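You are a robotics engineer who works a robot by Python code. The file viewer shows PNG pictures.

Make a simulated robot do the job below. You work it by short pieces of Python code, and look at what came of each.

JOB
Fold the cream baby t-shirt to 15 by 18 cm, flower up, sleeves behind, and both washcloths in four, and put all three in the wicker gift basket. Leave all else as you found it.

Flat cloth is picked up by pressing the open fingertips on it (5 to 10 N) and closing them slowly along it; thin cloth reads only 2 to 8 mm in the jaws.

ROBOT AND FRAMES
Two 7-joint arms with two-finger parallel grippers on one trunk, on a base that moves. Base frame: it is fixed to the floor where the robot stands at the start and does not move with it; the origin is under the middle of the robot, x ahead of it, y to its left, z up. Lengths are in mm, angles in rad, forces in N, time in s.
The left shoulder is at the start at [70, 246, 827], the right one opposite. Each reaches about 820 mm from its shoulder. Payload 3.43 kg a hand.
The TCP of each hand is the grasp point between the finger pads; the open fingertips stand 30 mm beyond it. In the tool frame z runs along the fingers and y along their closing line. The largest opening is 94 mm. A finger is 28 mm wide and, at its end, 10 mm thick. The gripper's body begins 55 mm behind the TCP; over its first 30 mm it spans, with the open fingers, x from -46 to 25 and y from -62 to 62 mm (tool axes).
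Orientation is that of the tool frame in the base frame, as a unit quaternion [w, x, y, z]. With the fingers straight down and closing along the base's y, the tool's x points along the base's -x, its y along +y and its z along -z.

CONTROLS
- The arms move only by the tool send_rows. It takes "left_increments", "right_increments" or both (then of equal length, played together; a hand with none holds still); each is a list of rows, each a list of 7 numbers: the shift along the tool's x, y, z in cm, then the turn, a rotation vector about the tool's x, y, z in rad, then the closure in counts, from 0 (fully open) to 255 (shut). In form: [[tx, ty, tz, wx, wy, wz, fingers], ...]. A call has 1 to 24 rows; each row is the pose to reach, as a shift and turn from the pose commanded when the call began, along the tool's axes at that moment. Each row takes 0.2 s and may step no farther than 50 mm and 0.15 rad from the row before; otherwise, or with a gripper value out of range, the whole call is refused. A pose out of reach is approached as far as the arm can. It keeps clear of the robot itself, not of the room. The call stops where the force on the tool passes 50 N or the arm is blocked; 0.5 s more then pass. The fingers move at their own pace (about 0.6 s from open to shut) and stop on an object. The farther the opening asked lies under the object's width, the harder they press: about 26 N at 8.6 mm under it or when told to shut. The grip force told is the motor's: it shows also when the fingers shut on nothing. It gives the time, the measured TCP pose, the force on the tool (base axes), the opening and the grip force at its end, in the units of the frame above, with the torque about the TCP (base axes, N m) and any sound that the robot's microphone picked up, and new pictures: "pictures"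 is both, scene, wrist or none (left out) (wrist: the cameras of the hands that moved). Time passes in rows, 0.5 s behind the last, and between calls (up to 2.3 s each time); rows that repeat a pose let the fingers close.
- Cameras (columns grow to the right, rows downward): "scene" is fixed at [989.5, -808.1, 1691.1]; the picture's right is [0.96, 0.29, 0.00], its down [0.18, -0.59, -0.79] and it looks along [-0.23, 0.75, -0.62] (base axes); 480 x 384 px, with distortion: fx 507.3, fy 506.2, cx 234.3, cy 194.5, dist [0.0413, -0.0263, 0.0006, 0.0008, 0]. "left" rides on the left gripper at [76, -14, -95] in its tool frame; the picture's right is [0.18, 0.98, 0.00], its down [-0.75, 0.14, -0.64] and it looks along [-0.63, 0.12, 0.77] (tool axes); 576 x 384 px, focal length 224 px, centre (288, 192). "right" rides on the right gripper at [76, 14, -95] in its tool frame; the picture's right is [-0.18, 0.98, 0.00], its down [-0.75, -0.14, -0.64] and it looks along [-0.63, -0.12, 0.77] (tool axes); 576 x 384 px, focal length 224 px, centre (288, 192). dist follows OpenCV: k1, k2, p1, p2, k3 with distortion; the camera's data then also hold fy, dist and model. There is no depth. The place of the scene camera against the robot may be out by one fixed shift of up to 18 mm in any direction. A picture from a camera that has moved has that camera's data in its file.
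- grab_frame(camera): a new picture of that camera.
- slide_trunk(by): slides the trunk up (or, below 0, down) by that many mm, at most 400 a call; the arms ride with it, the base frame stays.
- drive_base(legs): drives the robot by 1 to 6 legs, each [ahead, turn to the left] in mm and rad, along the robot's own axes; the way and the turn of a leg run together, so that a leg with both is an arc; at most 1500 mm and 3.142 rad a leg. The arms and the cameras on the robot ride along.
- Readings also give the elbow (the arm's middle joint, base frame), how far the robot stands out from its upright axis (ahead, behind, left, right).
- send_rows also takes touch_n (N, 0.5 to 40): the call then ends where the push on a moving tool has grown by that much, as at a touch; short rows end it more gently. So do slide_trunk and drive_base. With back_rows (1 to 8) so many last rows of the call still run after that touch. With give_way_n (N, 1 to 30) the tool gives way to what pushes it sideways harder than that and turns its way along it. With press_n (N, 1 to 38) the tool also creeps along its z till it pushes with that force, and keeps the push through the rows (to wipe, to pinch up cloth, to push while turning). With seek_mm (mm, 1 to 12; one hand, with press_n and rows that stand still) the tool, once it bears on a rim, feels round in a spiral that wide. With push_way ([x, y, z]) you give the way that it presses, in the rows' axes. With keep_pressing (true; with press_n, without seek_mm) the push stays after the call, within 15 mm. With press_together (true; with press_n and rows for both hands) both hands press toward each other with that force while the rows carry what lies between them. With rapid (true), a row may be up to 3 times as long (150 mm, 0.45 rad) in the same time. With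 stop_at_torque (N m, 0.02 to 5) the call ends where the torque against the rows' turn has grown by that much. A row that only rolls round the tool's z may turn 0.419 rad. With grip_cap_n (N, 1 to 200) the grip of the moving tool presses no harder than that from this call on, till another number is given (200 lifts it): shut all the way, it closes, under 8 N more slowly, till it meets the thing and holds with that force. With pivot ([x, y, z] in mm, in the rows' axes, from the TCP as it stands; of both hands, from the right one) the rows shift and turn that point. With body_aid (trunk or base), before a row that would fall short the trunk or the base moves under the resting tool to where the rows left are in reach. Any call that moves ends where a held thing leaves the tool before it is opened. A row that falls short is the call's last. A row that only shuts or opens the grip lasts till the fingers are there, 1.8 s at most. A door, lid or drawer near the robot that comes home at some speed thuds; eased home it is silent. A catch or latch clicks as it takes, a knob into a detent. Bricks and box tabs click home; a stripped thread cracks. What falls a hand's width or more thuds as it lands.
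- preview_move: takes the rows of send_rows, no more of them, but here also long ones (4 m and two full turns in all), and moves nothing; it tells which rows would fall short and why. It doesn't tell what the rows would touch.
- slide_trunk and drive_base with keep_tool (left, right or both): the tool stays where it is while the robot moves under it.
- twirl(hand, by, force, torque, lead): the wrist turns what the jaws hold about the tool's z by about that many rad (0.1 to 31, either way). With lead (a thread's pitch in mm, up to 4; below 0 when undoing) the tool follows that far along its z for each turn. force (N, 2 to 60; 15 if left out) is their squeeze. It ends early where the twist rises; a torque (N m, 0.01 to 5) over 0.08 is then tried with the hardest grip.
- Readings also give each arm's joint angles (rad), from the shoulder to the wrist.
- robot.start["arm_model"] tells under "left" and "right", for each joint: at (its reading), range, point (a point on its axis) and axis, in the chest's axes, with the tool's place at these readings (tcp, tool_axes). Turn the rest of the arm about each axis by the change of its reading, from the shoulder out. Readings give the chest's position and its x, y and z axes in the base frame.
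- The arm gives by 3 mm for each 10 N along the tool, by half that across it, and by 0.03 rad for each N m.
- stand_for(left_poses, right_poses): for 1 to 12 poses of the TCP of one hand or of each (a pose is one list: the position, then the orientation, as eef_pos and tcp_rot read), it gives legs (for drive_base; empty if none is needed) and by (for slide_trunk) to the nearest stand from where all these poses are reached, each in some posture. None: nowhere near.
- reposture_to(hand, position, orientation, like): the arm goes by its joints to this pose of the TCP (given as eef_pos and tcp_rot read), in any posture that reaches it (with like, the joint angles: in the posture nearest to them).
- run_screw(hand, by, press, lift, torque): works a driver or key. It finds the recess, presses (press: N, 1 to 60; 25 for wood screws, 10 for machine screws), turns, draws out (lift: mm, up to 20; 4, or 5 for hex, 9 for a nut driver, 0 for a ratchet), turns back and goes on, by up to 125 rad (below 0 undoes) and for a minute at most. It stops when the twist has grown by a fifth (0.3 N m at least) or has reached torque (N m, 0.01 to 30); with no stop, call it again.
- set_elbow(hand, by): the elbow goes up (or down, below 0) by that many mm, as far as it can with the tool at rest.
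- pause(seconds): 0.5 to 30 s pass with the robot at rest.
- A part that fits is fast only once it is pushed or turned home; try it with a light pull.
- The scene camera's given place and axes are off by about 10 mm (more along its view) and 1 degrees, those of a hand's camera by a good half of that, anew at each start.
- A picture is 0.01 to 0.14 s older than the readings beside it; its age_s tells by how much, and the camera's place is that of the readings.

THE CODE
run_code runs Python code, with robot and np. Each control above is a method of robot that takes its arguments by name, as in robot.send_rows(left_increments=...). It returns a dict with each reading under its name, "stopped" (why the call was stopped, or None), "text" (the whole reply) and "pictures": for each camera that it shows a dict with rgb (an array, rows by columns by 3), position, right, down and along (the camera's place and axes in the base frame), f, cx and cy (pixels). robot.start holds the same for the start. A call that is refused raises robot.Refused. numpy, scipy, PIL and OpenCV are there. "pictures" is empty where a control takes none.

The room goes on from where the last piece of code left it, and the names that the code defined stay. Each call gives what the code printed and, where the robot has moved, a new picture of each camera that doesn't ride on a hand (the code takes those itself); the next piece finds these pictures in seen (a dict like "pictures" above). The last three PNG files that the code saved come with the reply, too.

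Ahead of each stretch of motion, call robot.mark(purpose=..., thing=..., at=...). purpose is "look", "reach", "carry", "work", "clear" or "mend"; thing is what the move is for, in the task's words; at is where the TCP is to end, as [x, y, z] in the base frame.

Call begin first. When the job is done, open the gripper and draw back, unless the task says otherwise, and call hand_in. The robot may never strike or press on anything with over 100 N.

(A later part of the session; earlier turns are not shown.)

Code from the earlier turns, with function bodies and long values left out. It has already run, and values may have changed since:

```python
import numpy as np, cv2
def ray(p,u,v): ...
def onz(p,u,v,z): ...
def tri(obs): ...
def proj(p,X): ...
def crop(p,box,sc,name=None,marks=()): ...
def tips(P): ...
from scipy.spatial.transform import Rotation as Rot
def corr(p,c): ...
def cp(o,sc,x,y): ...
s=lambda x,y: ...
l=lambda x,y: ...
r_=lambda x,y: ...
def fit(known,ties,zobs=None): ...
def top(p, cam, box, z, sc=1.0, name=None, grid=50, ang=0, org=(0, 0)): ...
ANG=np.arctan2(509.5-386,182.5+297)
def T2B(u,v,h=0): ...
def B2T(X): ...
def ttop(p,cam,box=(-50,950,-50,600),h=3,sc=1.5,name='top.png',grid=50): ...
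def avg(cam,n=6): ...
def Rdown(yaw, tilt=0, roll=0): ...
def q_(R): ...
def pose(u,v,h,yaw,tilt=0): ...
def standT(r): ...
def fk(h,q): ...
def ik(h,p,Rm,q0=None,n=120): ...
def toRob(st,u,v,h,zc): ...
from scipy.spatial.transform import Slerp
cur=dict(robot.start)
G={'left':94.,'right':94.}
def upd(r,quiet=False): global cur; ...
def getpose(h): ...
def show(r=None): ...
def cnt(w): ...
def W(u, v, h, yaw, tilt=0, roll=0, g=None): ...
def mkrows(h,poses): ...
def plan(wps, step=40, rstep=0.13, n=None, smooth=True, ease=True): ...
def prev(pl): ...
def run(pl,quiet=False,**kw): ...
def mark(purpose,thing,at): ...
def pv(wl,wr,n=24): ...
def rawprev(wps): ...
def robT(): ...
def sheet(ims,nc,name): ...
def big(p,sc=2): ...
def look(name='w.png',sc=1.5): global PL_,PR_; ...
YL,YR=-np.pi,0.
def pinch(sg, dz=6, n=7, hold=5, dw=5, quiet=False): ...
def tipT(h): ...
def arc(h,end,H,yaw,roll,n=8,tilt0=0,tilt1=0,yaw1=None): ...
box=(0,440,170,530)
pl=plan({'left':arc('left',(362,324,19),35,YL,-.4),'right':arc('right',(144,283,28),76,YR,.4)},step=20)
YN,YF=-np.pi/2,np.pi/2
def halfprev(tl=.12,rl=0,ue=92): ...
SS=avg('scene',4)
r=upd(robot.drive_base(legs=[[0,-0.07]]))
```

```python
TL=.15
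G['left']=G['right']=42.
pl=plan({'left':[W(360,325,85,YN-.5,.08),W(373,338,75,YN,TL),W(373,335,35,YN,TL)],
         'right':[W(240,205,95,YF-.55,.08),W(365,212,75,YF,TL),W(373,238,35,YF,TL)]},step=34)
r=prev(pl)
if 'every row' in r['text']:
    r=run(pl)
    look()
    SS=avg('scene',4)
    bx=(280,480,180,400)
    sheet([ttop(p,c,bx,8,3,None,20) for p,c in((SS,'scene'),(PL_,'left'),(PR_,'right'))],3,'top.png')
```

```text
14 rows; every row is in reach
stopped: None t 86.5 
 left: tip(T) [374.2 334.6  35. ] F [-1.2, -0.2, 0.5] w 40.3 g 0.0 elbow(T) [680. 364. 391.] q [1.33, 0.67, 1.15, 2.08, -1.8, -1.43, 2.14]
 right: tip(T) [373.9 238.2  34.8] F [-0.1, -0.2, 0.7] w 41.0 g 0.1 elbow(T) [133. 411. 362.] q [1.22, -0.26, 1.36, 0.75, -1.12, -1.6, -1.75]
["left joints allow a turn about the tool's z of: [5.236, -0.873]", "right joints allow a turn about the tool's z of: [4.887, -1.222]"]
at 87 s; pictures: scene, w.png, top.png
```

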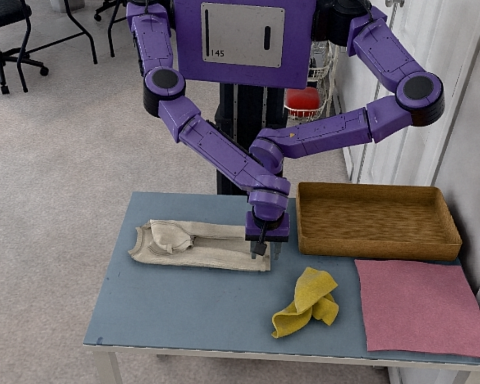

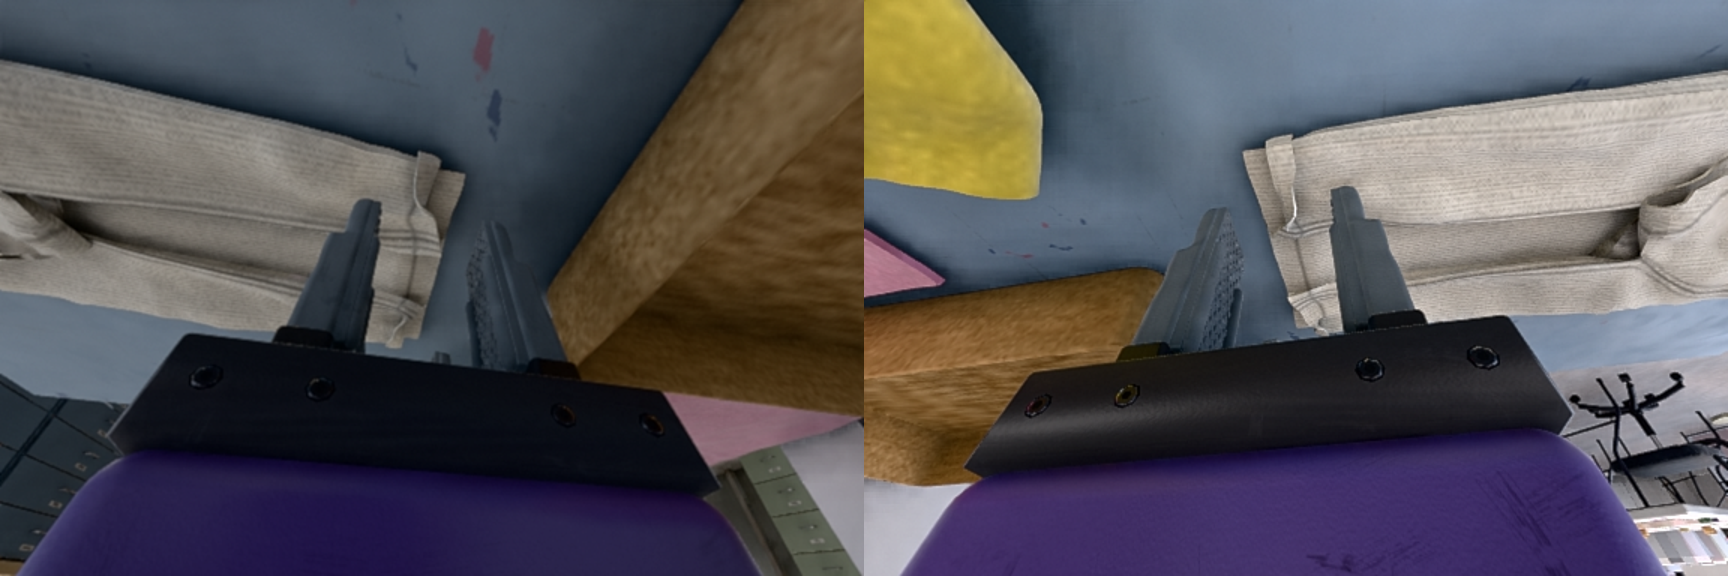

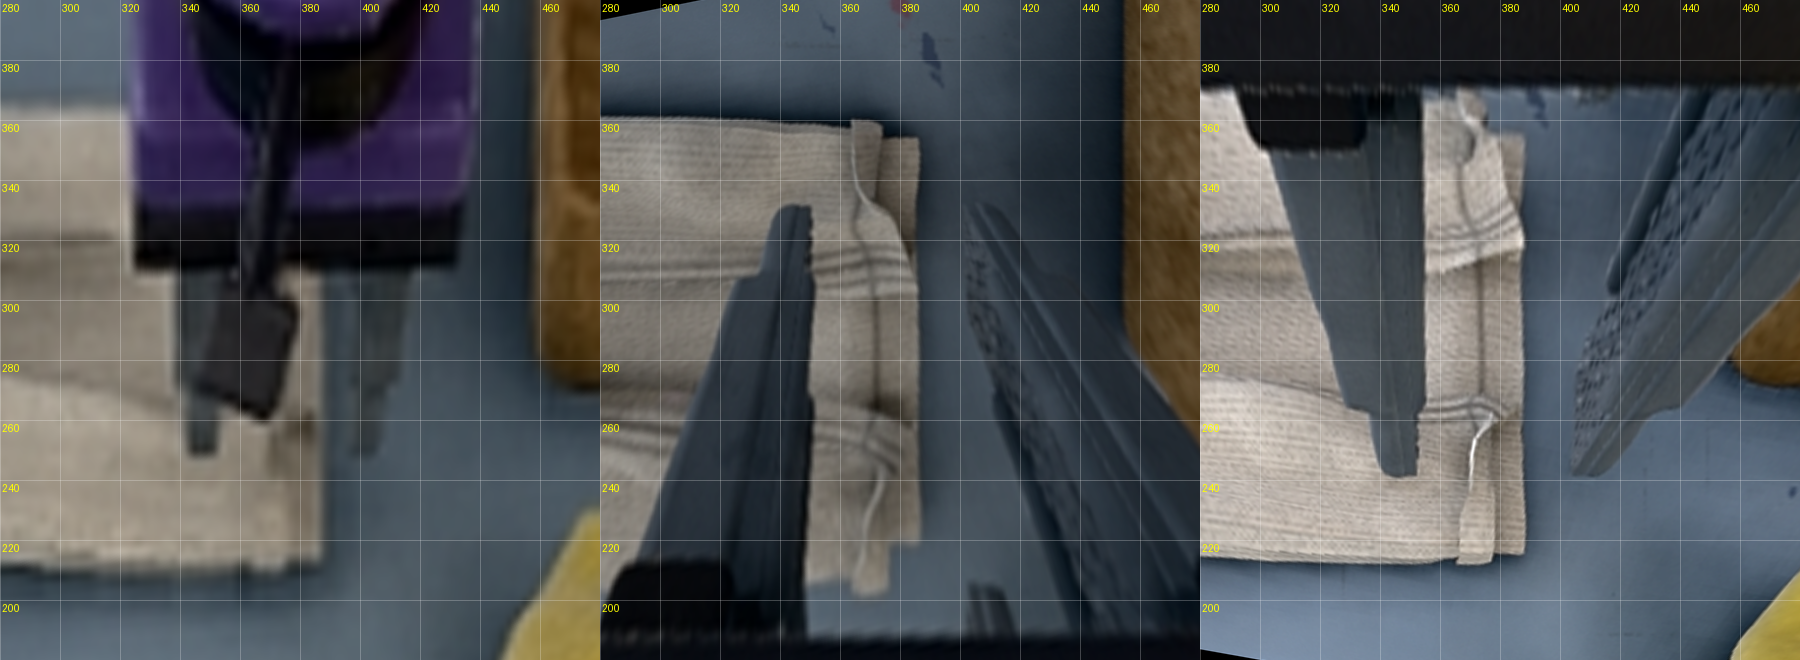

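```python
def pinch(sg,dz=6,n=7,hold=5,dw=5,quiet=False,wend=5):
    # as before, but the hand's shift leads the closing by one row, since the arm lags the fingers
    kw={};N=int(np.ceil(max(G[h]-13 for h in sg)/dw))
    for h,s_ in sg.items():
        w0=G[h];z=(dz[h] if isinstance(dz,dict) else dz)/10
        ws=[w0]*(hold+1)+list(np.linspace(w0,13,N+1)[1:])+[8,wend,wend]
        rows=[]
        for i,w in enumerate(ws):
            wl=ws[min(i+1,len(ws)-1)]
            rows.append([0,float(s_*(w0-wl)/20),z*(.7 if i==0 else 1),0,0,0,cnt(w) if w>12 else 255.])
        kw[h+'_increments']=rows
    r=upd(robot.send_rows(**kw,press_n=n),quiet)
    for h in sg:G[h]=0.
    return r
r=run(plan({'left':[W(370,334,15,YN,TL,.04,g=45)],'right':[W(370,239,15,YF,TL,-.04,g=45)]},n=3,ease=False),quiet=True)
r=pinch({'left':-1,'right':1},dz=6,hold=6)
look()
```

```text
stopped: None t 91.5 
 left: tip(T) [350.4 333.4   7.7] F [1.0, 0.9, 6.9] w 7.2 g 10.6 elbow(T) [640. 351. 376.] q [1.3, 0.52, 1.12, 1.95, -1.8, -1.43, 2.17]
 right: tip(T) [351.4 241.2   6.6] F [1.4, -0.3, 6.7] w 4.0 g 25.7 elbow(T) [106. 409. 351.] q [1.2, -0.16, 1.32, 0.84, -1.15, -1.48, -1.8]
at 92 s; pictures: scene, w.png
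```

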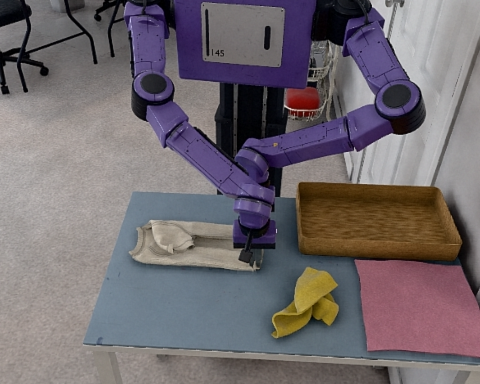

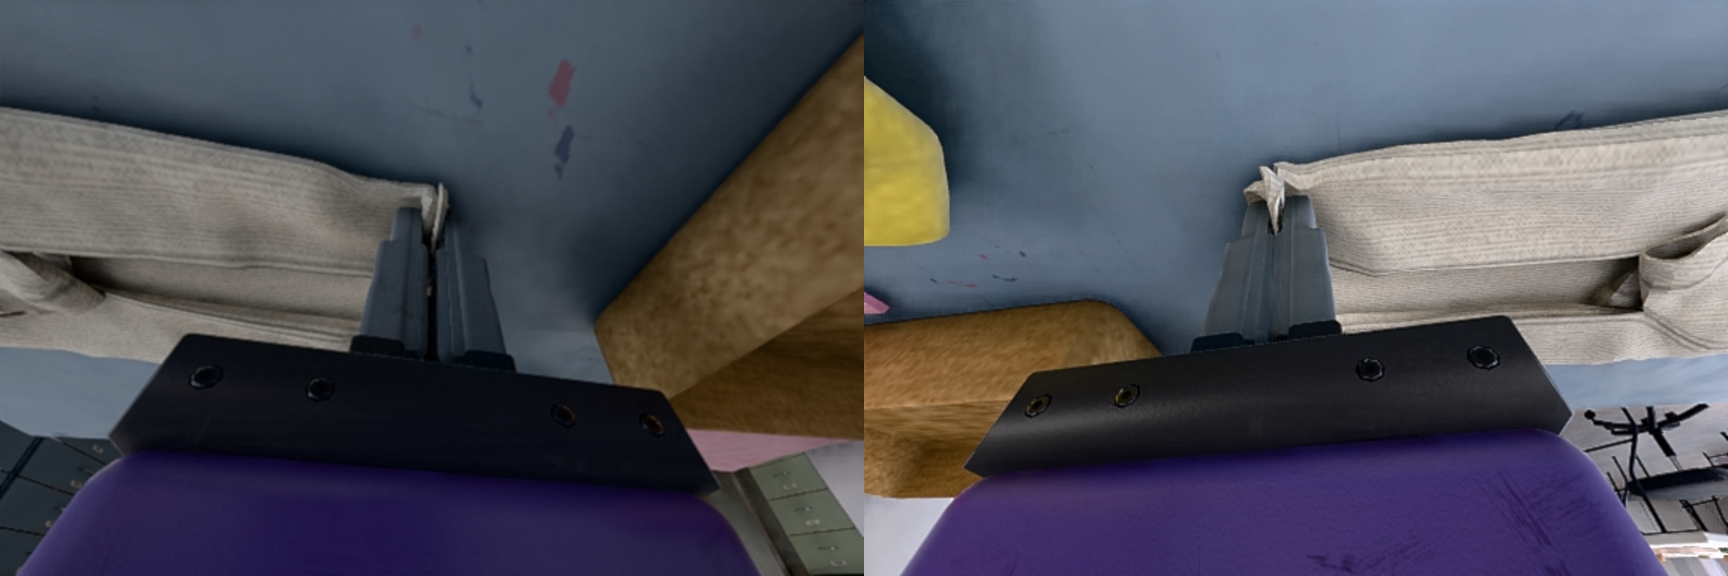

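```python
mark('work','cream baby t-shirt',T2B(97,341,60))
pl=plan({'left':arc('left',(97,340,30),112,YN,0,tilt0=TL,tilt1=TL),'right':arc('right',(97,247,30),112,YF,0,tilt0=TL,tilt1=TL)},step=22)
r=prev(pl)
if 'every row' in r['text']:
    r=run(pl)
    look()
    SS=avg('scene',4);box=(0,300,170,420)
    sheet([ttop(p,c,box,12,2.5,None,25) for p,c in((SS,'scene'),(PL_,'left'),(PR_,'right'))]+[crop(SS,(100,180,250,305),5)],2,'top.png')
```

```text
19 rows; every row is in reach
stopped: None t 96.1 
 left: tip(T) [ 96.4 338.   28.1] F [-0.6, -0.9, 1.8] w 6.8 g 9.8 elbow(T) [412. 379. 361.] q [1.23, -0.29, 1.25, 1.13, -1.52, -1.48, 2.12]
 right: tip(T) [ 96.  247.2  27.1] F [0.4, -0.2, 1.2] w 4.0 g 26.4 elbow(T) [-101.  446.  386.] q [1.31, 0.58, 1.31, 1.44, -1.21, -1.49, -1.94]
["left joints allow a turn about the tool's z of: [5.061, -0.873]", "right joints allow a turn about the tool's z of: [6.109, -1.047]"]
at 96 s; pictures: scene, w.png, top.png
```

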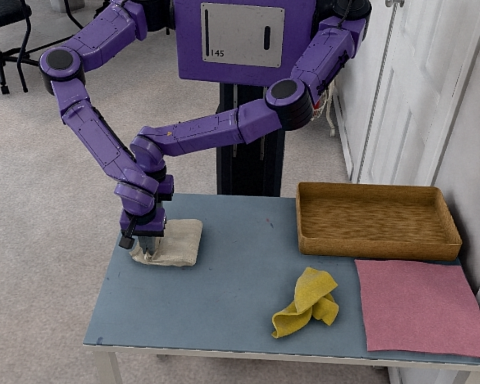

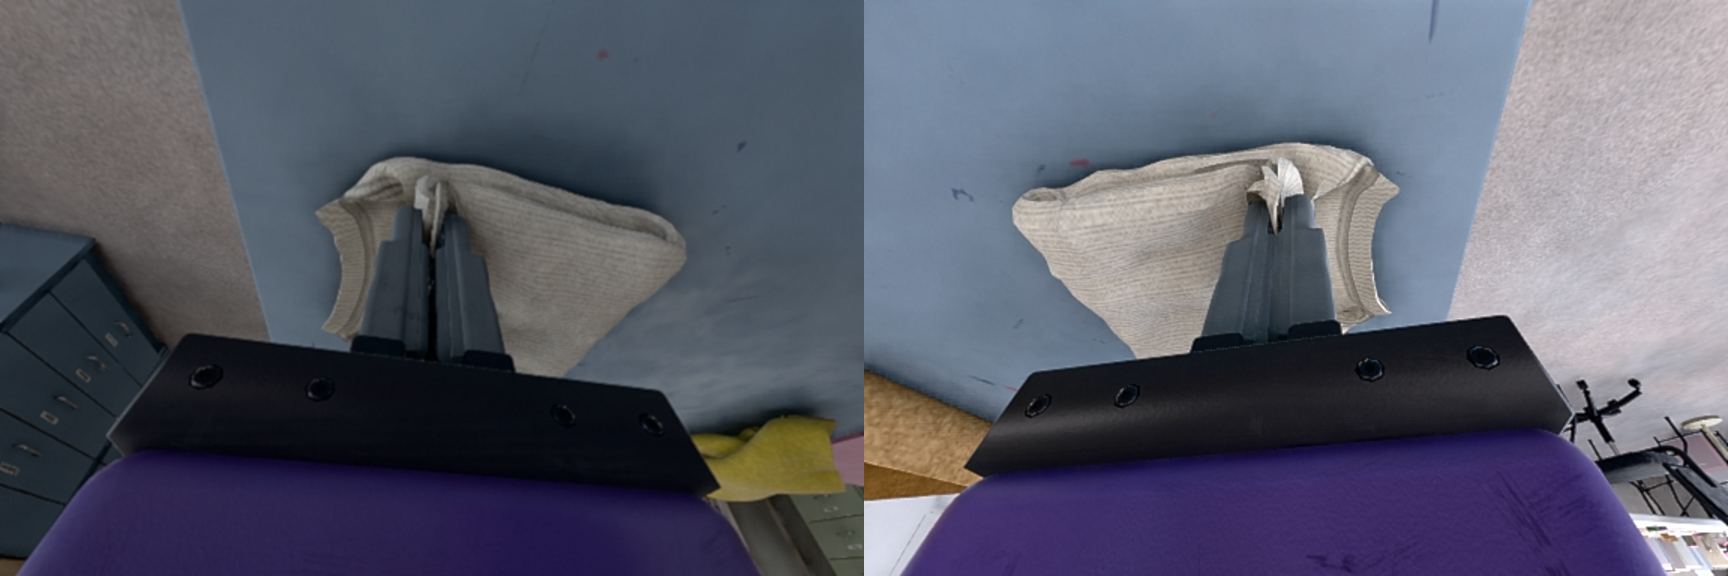

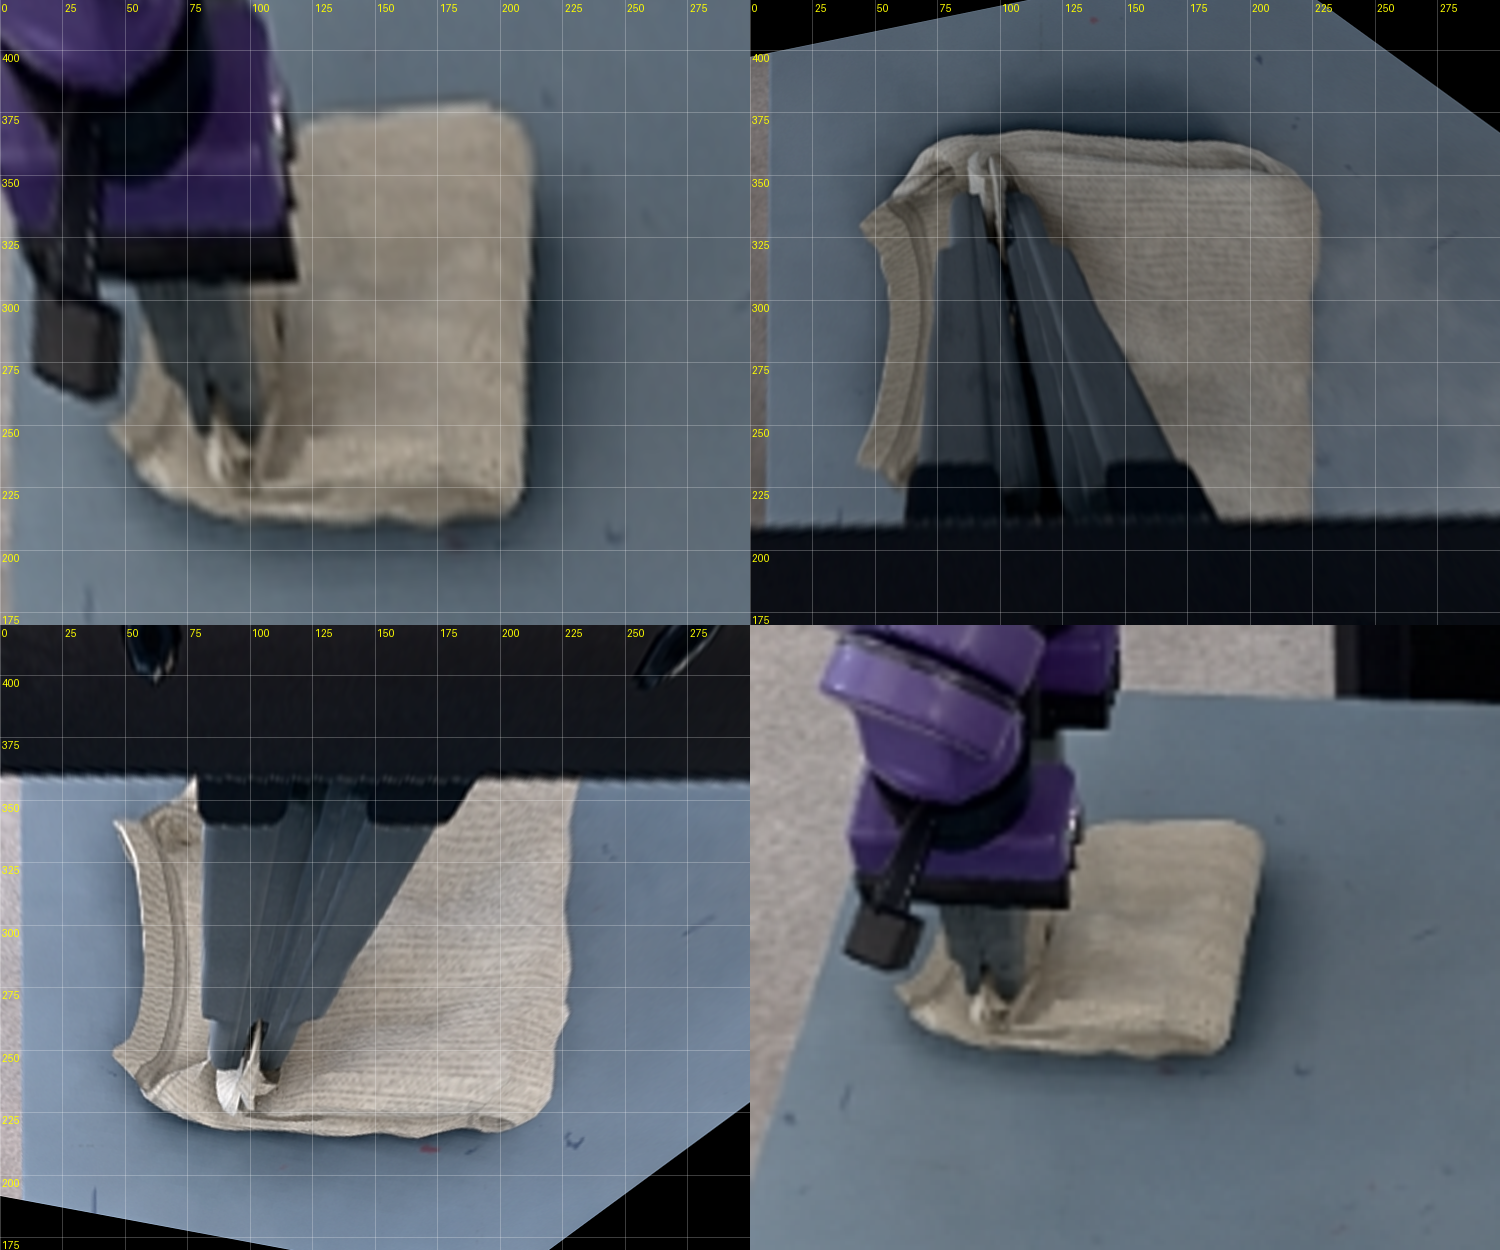

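```python
mark('work','cream baby t-shirt',T2B(116,340,60))
r=run(plan({'left':[W(103,339,52,YN,TL),W(117,339,55,YN,TL),W(116,339,29,YN,TL)],'right':[W(103,247,52,YF,TL),W(117,247,55,YF,TL),W(116,247,29,YF,TL)]},step=14))
look()
SS=avg('scene',4)
sheet([ttop(p,c,box,12,2.5,None,25) for p,c in((SS,'scene'),(PL_,'left'),(PR_,'right'))]+[crop(SS,(100,180,250,305),5)],2,'top.png')
```

```text
stopped: None t 98.0 
 left: tip(T) [116.5 338.9  28.8] F [-0.7, -0.8, 1.1] w 6.8 g 9.7 elbow(T) [430. 368. 363.] q [1.24, -0.22, 1.24, 1.24, -1.52, -1.49, 2.15]
 right: tip(T) [116.  246.8  29.3] F [-0.2, -0.3, 0.8] w 4.0 g 26.1 elbow(T) [-91. 440. 385.] q [1.3, 0.53, 1.32, 1.43, -1.21, -1.5, -1.91]
["left joints allow a turn about the tool's z of: [5.061, -0.873]", "right joints allow a turn about the tool's z of: [5.934, -1.047]"]
at 100 s; pictures: scene, w.png, top.png
```

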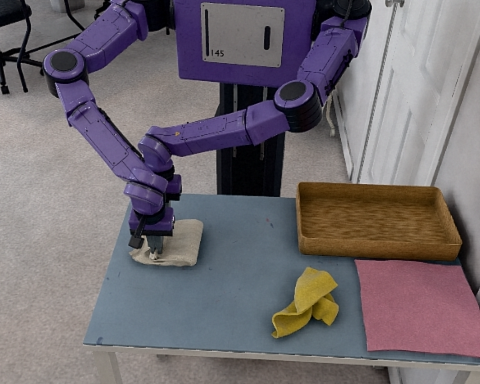

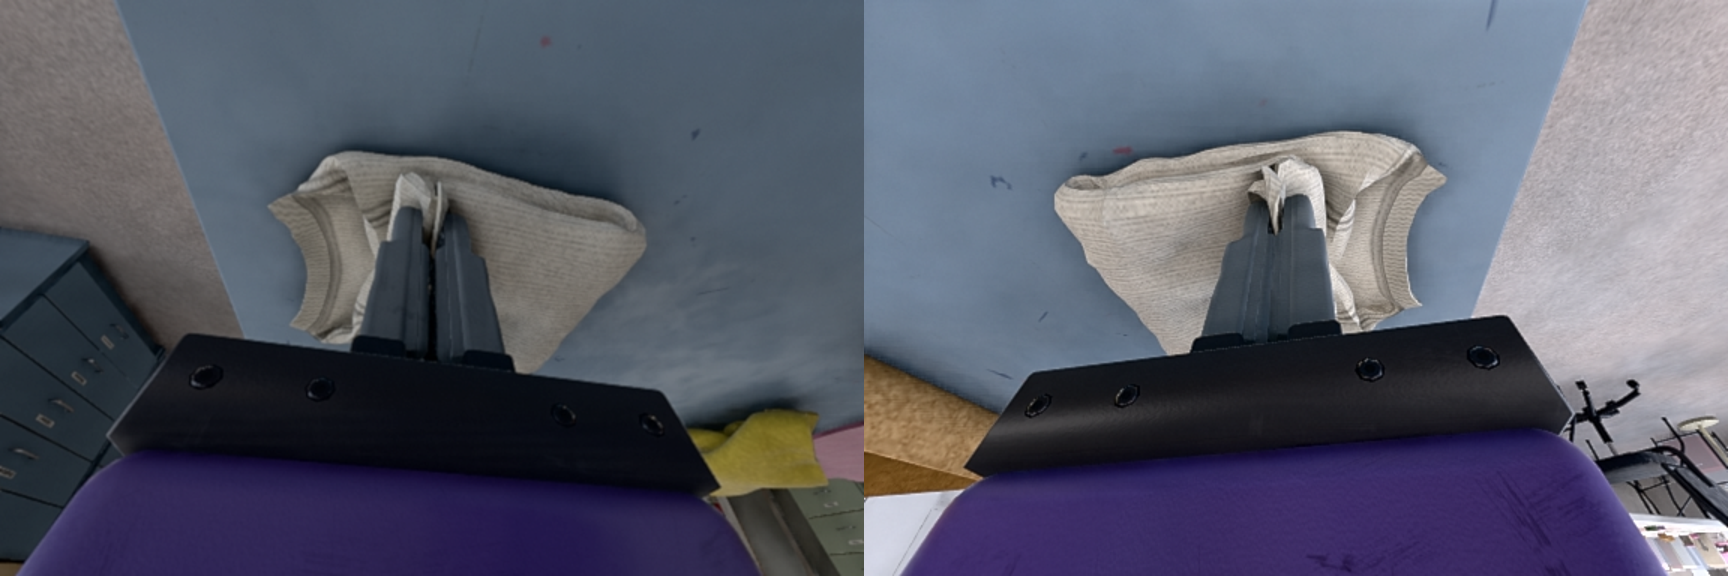

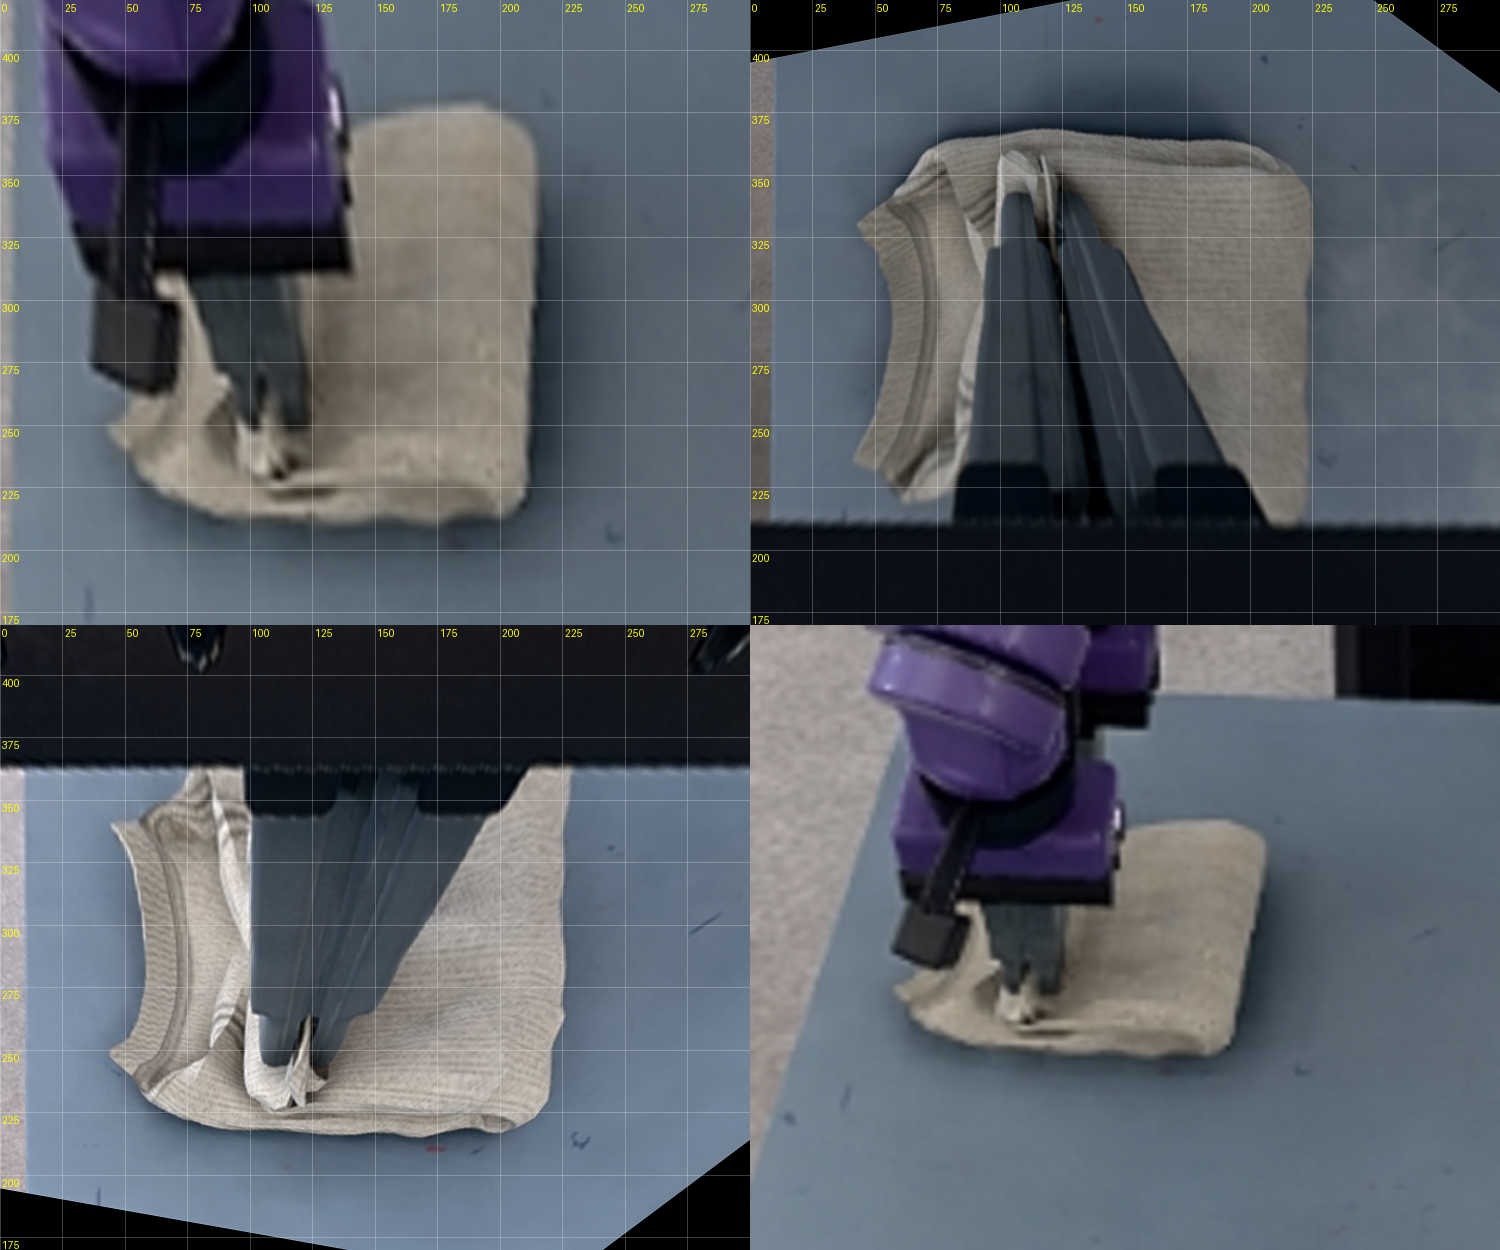

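```python
mark('clear','cream baby t-shirt',T2B(80,340,100))
r=run(plan({'left':[W(103,339,31,YN,TL,g=0),W(82,339,30,YN,TL,g=48),W(76,341,40,YN,TL),W(80,345,85,YN,TL)],
            'right':[W(103,247,31,YF,TL,g=0),W(82,247,30,YF,TL,g=48),W(76,245,40,YF,TL),W(70,225,90,YF,TL)]},step=12))
look()
SS=avg('scene',4)
sheet([ttop(p,c,box,20,2.5,None,25) for p,c in((SS,'scene'),(PL_,'left'),(PR_,'right'))]+[crop(SS,(100,180,250,305),5)],2,'top.png')
```

```text
stopped: None t 102.2 
 left: tip(T) [ 79.6 345.   84.8] F [-1.2, -0.2, 0.0] w 48.2 g 0.1 elbow(T) [405. 374. 388.] q [1.32, -0.31, 1.32, 1.19, -1.41, -1.6, 2.18]
 right: tip(T) [ 69.9 225.1  89.4] F [-0.2, 0.2, -0.7] w 47.9 g 0.1 elbow(T) [-115.  449.  415.] q [1.42, 0.63, 1.35, 1.45, -1.07, -1.64, -1.96]
["left joints allow a turn about the tool's z of: [5.061, -0.873]", "right joints allow a turn about the tool's z of: [6.109, -1.047]"]
at 102 s; pictures: scene, w.png, top.png
```

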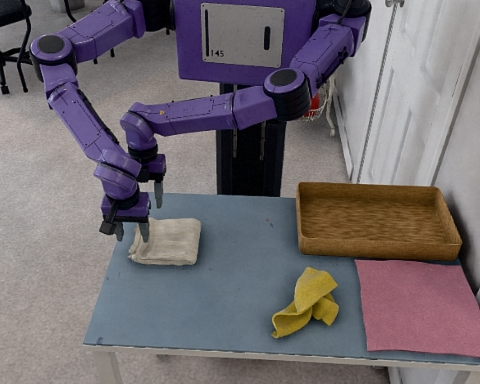

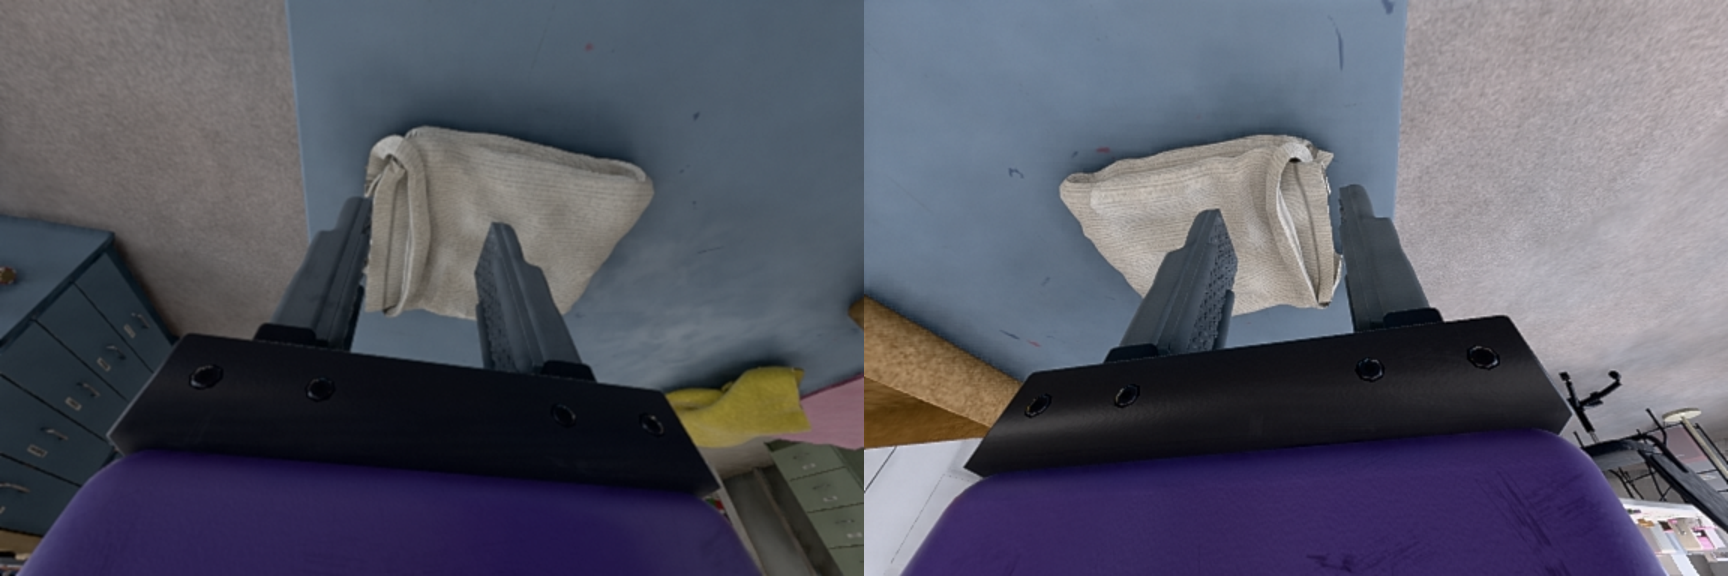

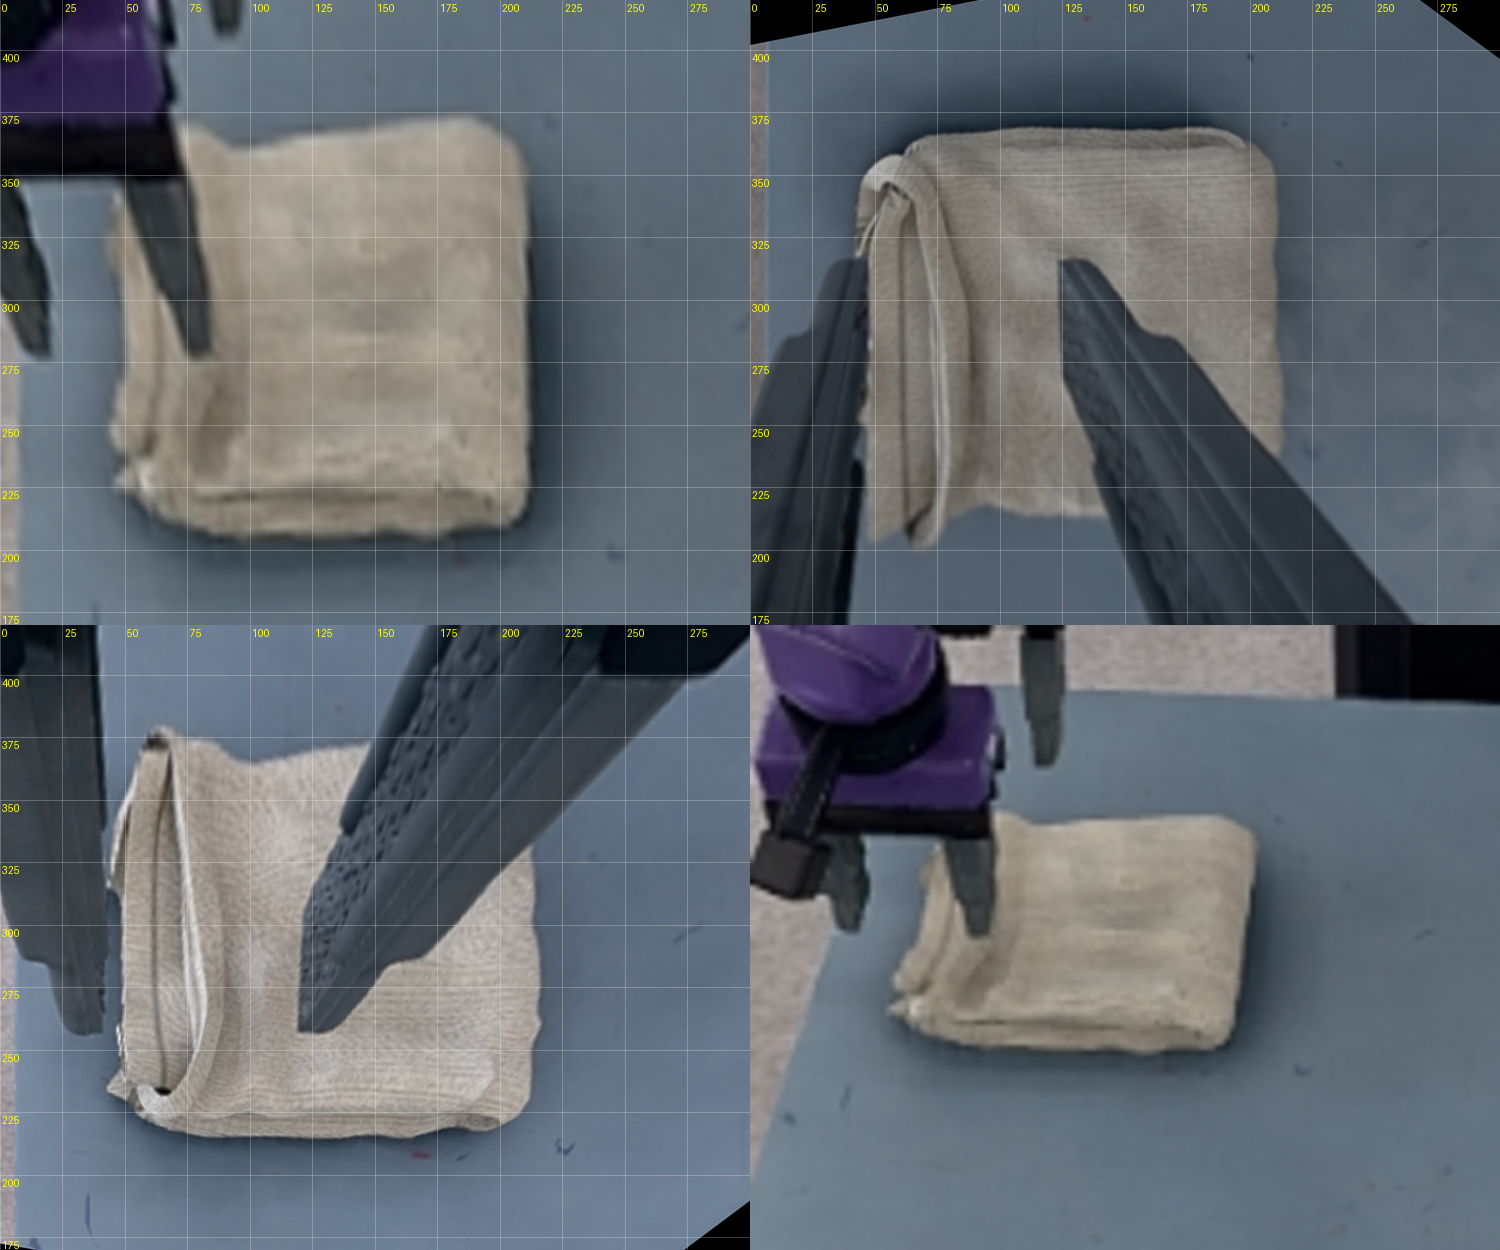

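```python
def chest():
    return np.array(cur['chest position'],float),np.array(cur['chest axes'],float).T
def simpath(h,poses,q0=None,ch=None):
    c,M=ch or chest();q=np.array(cur[h+'_joint angles'] if q0 is None else q0,float);out=[]
    for p,R,g in poses:
        q,e,P=ik(h,M.T@(p-c),M.T@R.as_matrix(),q)
        out.append((q.copy(),e,B2T(c+M@P[3]),B2T(c+M@P[5])))
    return out
def dense(ws,step=15):
    out=[]
    for a,b in zip(ws[:-1],ws[1:]):
        n=int(max(np.linalg.norm(b[0]-a[0])/step,(a[1].inv()*b[1]).magnitude()/.06))+1
        sl=Slerp([0,1],Rot.concatenate([a[1],b[1]]))
        out+=[(a[0]+(b[0]-a[0])*t,sl(t),None) for t in np.linspace(0,1,n+1)[1:]]
    return out
np.set_printoptions(precision=2,suppress=True)
o=simpath('left',dense([W(350,333,8,YN,TL),W(315,335,95,YN,TL),W(224,337,131,YN,TL),W(134,339,105,YN,TL),W(96,338,28,YN,TL)]),[1.3,0.52,1.12,1.95,-1.8,-1.43,2.17])
print('check',o[-1][0],o[-1][2],'was [1.23,-0.29,1.25,1.13,-1.52,-1.48,2.12] 412 379 361')
p,R=getpose('left')
carry=[(p,R,None),W(208,292,70,YN),W(208,292,3,YN),W(215,292,200,YN),W(400,300,255,YN,0,.2),W(600,340,255,YN,0,.4),W(770,385,245,YN,0,.55),W(775,385,165,YN,0,.6),W(720,385,90,YN,0,.65),W(665,385,30,YN,0,.65)]
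def rep(h,ws,q0=None,ch=None):
    q=q0
    for a,b in zip(ws[:-1],ws[1:]):
        o=simpath(h,dense([a,b]),q,ch);q=o[-1][0]
        print(B2T(b[0]+b[1].apply([0,0,30])).round(),'q',q,'err %.3f'%max(x[1] for x in o),'elbow',o[-1][2].round(),'max u',round(max(x[2][0] for x in o)))
    return q
rep('left',carry)
```

```text
check [ 1.22 -0.29  1.25  1.14 -1.52 -1.49  2.12] [411.79 379.65 360.38] was [1.23,-0.29,1.25,1.13,-1.52,-1.48,2.12] 412 379 361
[208. 292.  70.] q [ 1.33  0.14  1.35  1.49 -1.34 -1.56  1.98] err 0.001 elbow [528. 335. 384.] max u 528
[208. 292.   3.] q [ 1.2   0.09  1.31  1.34 -1.47 -1.44  1.89] err 0.001 elbow [514. 349. 348.] max u 525
[215. 292. 200.] q [ 1.57  0.21  1.46  1.65 -1.04 -1.76  2.11] err 0.001 elbow [547. 324. 457.] max u 547
[400. 300. 255.] q [ 1.8   0.7   1.37  2.08 -0.79 -2.01  2.14] err 0.001 elbow [684. 361. 510.] max u 684
[600. 340. 255.] q [ 1.94  1.34  1.18  2.43 -0.8  -2.37  2.06] err 0.002 elbow [813. 491. 484.] max u 813
[770. 385. 245.] q [ 1.99  2.03  1.1   2.48 -1.16 -2.6   1.58] err 0.047 elbow [831. 670. 406.] max u 840
[775. 385. 165.] q [ 2.04  2.01  0.74  2.43 -1.64 -2.31  1.45] err 0.028 elbow [829. 666. 393.] max u 830
[720. 385.  90.] q [ 2.01  1.42  0.38  2.33 -1.71 -1.96  1.86] err 0.000 elbow [826. 520. 459.] max u 838
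[665. 385.  30.] q [ 1.68  0.96  0.52  2.18 -1.67 -1.73  2.1 ] err 0.000 elbow [756. 409. 454.] max u 815
at 102 s; pictures: none, as the robot has not moved
```

```python
def swivel(h,q,by,w):
    # raise the elbow by about 'by' mm with the tool at w
    c,M=chest();q=np.array(q,float);p=M.T@(w[0]-c);Rm=M.T@w[1].as_matrix();z0=fk(h,q)[2][3][2];zl=z0
    for i in range(200):
        x,Rr,P,A=fk(h,q);J=np.vstack([np.cross(A,x-P).T/300,A.T]);n=np.linalg.svd(J)[2][-1]
        dz=sum(np.cross(A[j],P[3]-P[j])[2]*n[j] for j in range(3))
        q2,e,P2=ik(h,p,Rm,q+.03*n*np.sign(dz*by))
        if e>3e-3 or (P2[3][2]-zl)*np.sign(by)<.1:break
        q=q2;zl=P2[3][2]
        if abs(zl-z0)>=abs(by):break
    return q,zl-z0
qh=simpath('left',dense(carry[:2]))[-1][0]
rest=[W(208,292,70,YN),W(208,292,3,YN),W(215,292,200,YN),W(400,280,250,YN,0,.2),W(600,300,250,YN,0,.35),W(770,375,240,YN,0,.5),W(775,385,165,YN,0,.55),W(720,385,90,YN,0,.6),W(665,385,30,YN,0,.6)]
for by in (100,200):
    q,dz=swivel('left',qh,by,rest[0]);print('raised',dz,q);rep('left',rest,q)
def chestT(u,v,hd,z=None):
    b=T2B(u,v);return np.array([b[0],b[1],z or cur['chest position'][2]]),Rot.from_euler('z',hd+ANG).as_matrix()
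```

```text
raised 101.62112517317223 [ 1.72 -0.05  0.9   1.49 -1.02 -1.08  1.81]
[208. 292.   3.] q [ 1.56 -0.11  0.84  1.34 -1.11 -1.    1.77] err 0.001 elbow [462. 339. 438.] max u 475
[215. 292. 200.] q [ 1.99  0.08  1.05  1.65 -0.79 -1.28  1.84] err 0.001 elbow [513. 346. 564.] max u 513
[400. 280. 250.] q [ 2.25  0.49  0.88  2.01 -0.73 -1.51  1.77] err 0.002 elbow [640. 383. 613.] max u 640
[600. 300. 250.] q [ 2.58  1.05  0.47  2.28 -0.94 -1.8   1.65] err 0.002 elbow [781. 480. 577.] max u 781
[770. 375. 240.] q [ 2.31  2.1   0.86  2.46 -1.03 -2.83  1.68] err 0.002 elbow [819. 664. 361.] max u 835
[775. 385. 165.] q [ 2.54  2.51  0.49  2.43 -1.69 -2.76  1.3 ] err 0.002 elbow [745. 696. 260.] max u 813
[720. 385.  90.] q [ 2.58  2.46  0.11  2.34 -2.05 -2.55  1.39] err 0.001 elbow [745. 686. 256.] max u 746
[665. 385.  30.] q [ 2.72  2.51 -0.2   2.2  -2.22 -2.48  1.49] err 0.001 elbow [724. 665. 233.] max u 742
raised 169.222403067352 [ 2.03 -0.41  0.51  1.49 -0.36 -0.69  1.34]
[208. 292.   3.] q [ 1.77 -0.37  0.5   1.34 -0.63 -0.69  1.48] err 0.002 elbow [401. 367. 488.] max u 401
[215. 292. 200.] q [ 2.26 -0.14  0.77  1.65 -0.42 -0.98  1.52] err 0.001 elbow [461. 392. 626.] max u 461
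[400. 280. 250.] q [ 2.54  0.18  0.57  2.01 -0.47 -1.14  1.41] err 0.001 elbow [565. 428. 683.] max u 565
[600. 300. 250.] q [ 2.81  0.47  0.11  2.28 -0.79 -1.13  1.25] err 0.002 elbow [663. 489. 697.] max u 663
[770. 375. 240.] q [ 2.94  0.21 -0.54  2.46 -1.14 -0.62  0.9 ] err 0.009 elbow [614. 524. 730.] max u 683
[775. 385. 165.] q [ 2.54  0.18 -0.5   2.43 -1.73 -0.45  1.57] err 0.000 elbow [594. 427. 679.] max u 608
[720. 385.  90.] q [ 2.21  0.21 -0.2   2.34 -1.77 -0.7   2.01] err 0.000 elbow [585. 366. 607.] max u 597
[665. 385.  30.] q [ 1.96  0.12 -0.01  2.2  -1.67 -0.78  2.16] err 0.000 elbow [553. 336. 544.] max u 581
at 102 s; pictures: none, as the robot has not moved
```

```python
p0=robT();bk=92
ch2=chestT(p0[0]-bk*np.cos(p0[2]),p0[1]-bk*np.sin(p0[2]),p0[2])
restB=[W(227,383,240,YN),W(400,383,250,YN,0,.2),W(600,385,250,YN,0,.35),W(770,385,240,YN,0,.5),W(775,385,165,YN,0,.55),W(720,385,90,YN,0,.6),W(665,385,30,YN,0,.6)]
for by in (110,135,160):
    q,dz=swivel('left',qh,by,rest[0]);print('raised',round(dz),q)
    q=simpath('left',dense([rest[0],rest[1],W(215,292,240,YN)]),q)[-1][0]
    rep('left',restB,q,ch2)
for nm,pp in (('A',avg('scene',4)),):
    ttop(pp,'scene',(430,900,230,600),62,2.5,'rim.png',25)
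```

```text
raised 110 [ 1.75 -0.08  0.86  1.49 -0.98 -1.04  1.79]
[400. 383. 250.] q [ 2.28  0.45  0.86  2.02 -0.7  -1.46  1.77] err 0.002 elbow [636. 481. 623.] max u 636
[600. 385. 250.] q [ 2.57  0.96  0.46  2.24 -0.92 -1.71  1.61] err 0.002 elbow [772. 564. 596.] max u 772
[770. 385. 240.] q [ 2.94  0.72 -0.27  2.18 -1.15 -1.24  1.11] err 0.038 elbow [746. 615. 663.] max u 829
[775. 385. 165.] q [ 2.63  0.76 -0.19  2.13 -1.38 -1.16  1.31] err 0.001 elbow [747. 560. 626.] max u 747
[720. 385.  90.] q [ 2.2   0.64  0.08  2.05 -1.46 -1.16  1.63] err 0.000 elbow [703. 484. 574.] max u 743
[665. 385.  30.] q [ 1.92  0.49  0.24  1.91 -1.44 -1.15  1.78] err 0.000 elbow [656. 442. 522.] max u 696
raised 135 [ 1.86 -0.18  0.74  1.49 -0.83 -0.9   1.68]
[400. 383. 250.] q [ 2.4   0.33  0.74  2.02 -0.62 -1.31  1.64] err 0.002 elbow [610. 498. 653.] max u 610
[600. 385. 250.] q [ 2.7   0.75  0.29  2.24 -0.89 -1.45  1.47] err 0.002 elbow [734. 568. 645.] max u 734
[770. 385. 240.] q [ 2.94  0.72 -0.27  2.18 -1.15 -1.24  1.11] err 0.004 elbow [746. 615. 663.] max u 781
[775. 385. 165.] q [ 2.63  0.76 -0.19  2.13 -1.38 -1.16  1.31] err 0.001 elbow [747. 560. 626.] max u 747
[720. 385.  90.] q [ 2.2   0.64  0.08  2.05 -1.46 -1.16  1.63] err 0.000 elbow [703. 484. 574.] max u 743
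[665. 385.  30.] q [ 1.92  0.49  0.24  1.91 -1.44 -1.15  1.78] err 0.000 elbow [656. 442. 522.] max u 696
raised 160 [ 1.98 -0.32  0.59  1.49 -0.55 -0.75  1.48]
[400. 383. 250.] q [ 2.54  0.17  0.6   2.02 -0.47 -1.14  1.45] err 0.002 elbow [570. 523. 684.] max u 570
[600. 385. 250.] q [ 2.77  0.46  0.15  2.24 -0.77 -1.16  1.26] err 0.002 elbow [669. 574. 694.] max u 669
[770. 385. 240.] q [ 2.9   0.61 -0.29  2.18 -1.11 -1.12  1.06] err 0.001 elbow [721. 606. 679.] max u 721
[775. 385. 165.] q [ 2.6   0.64 -0.22  2.13 -1.35 -1.02  1.28] err 0.001 elbow [718. 546. 641.] max u 721
[720. 385.  90.] q [ 2.2   0.51  0.01  2.05 -1.43 -1.03  1.61] err 0.000 elbow [673. 473. 586.] max u 713
[665. 385.  30.] q [ 1.94  0.38  0.17  1.91 -1.41 -1.04  1.76] err 0.000 elbow [629. 437. 531.] max u 666
at 102 s; pictures: rim.png
```

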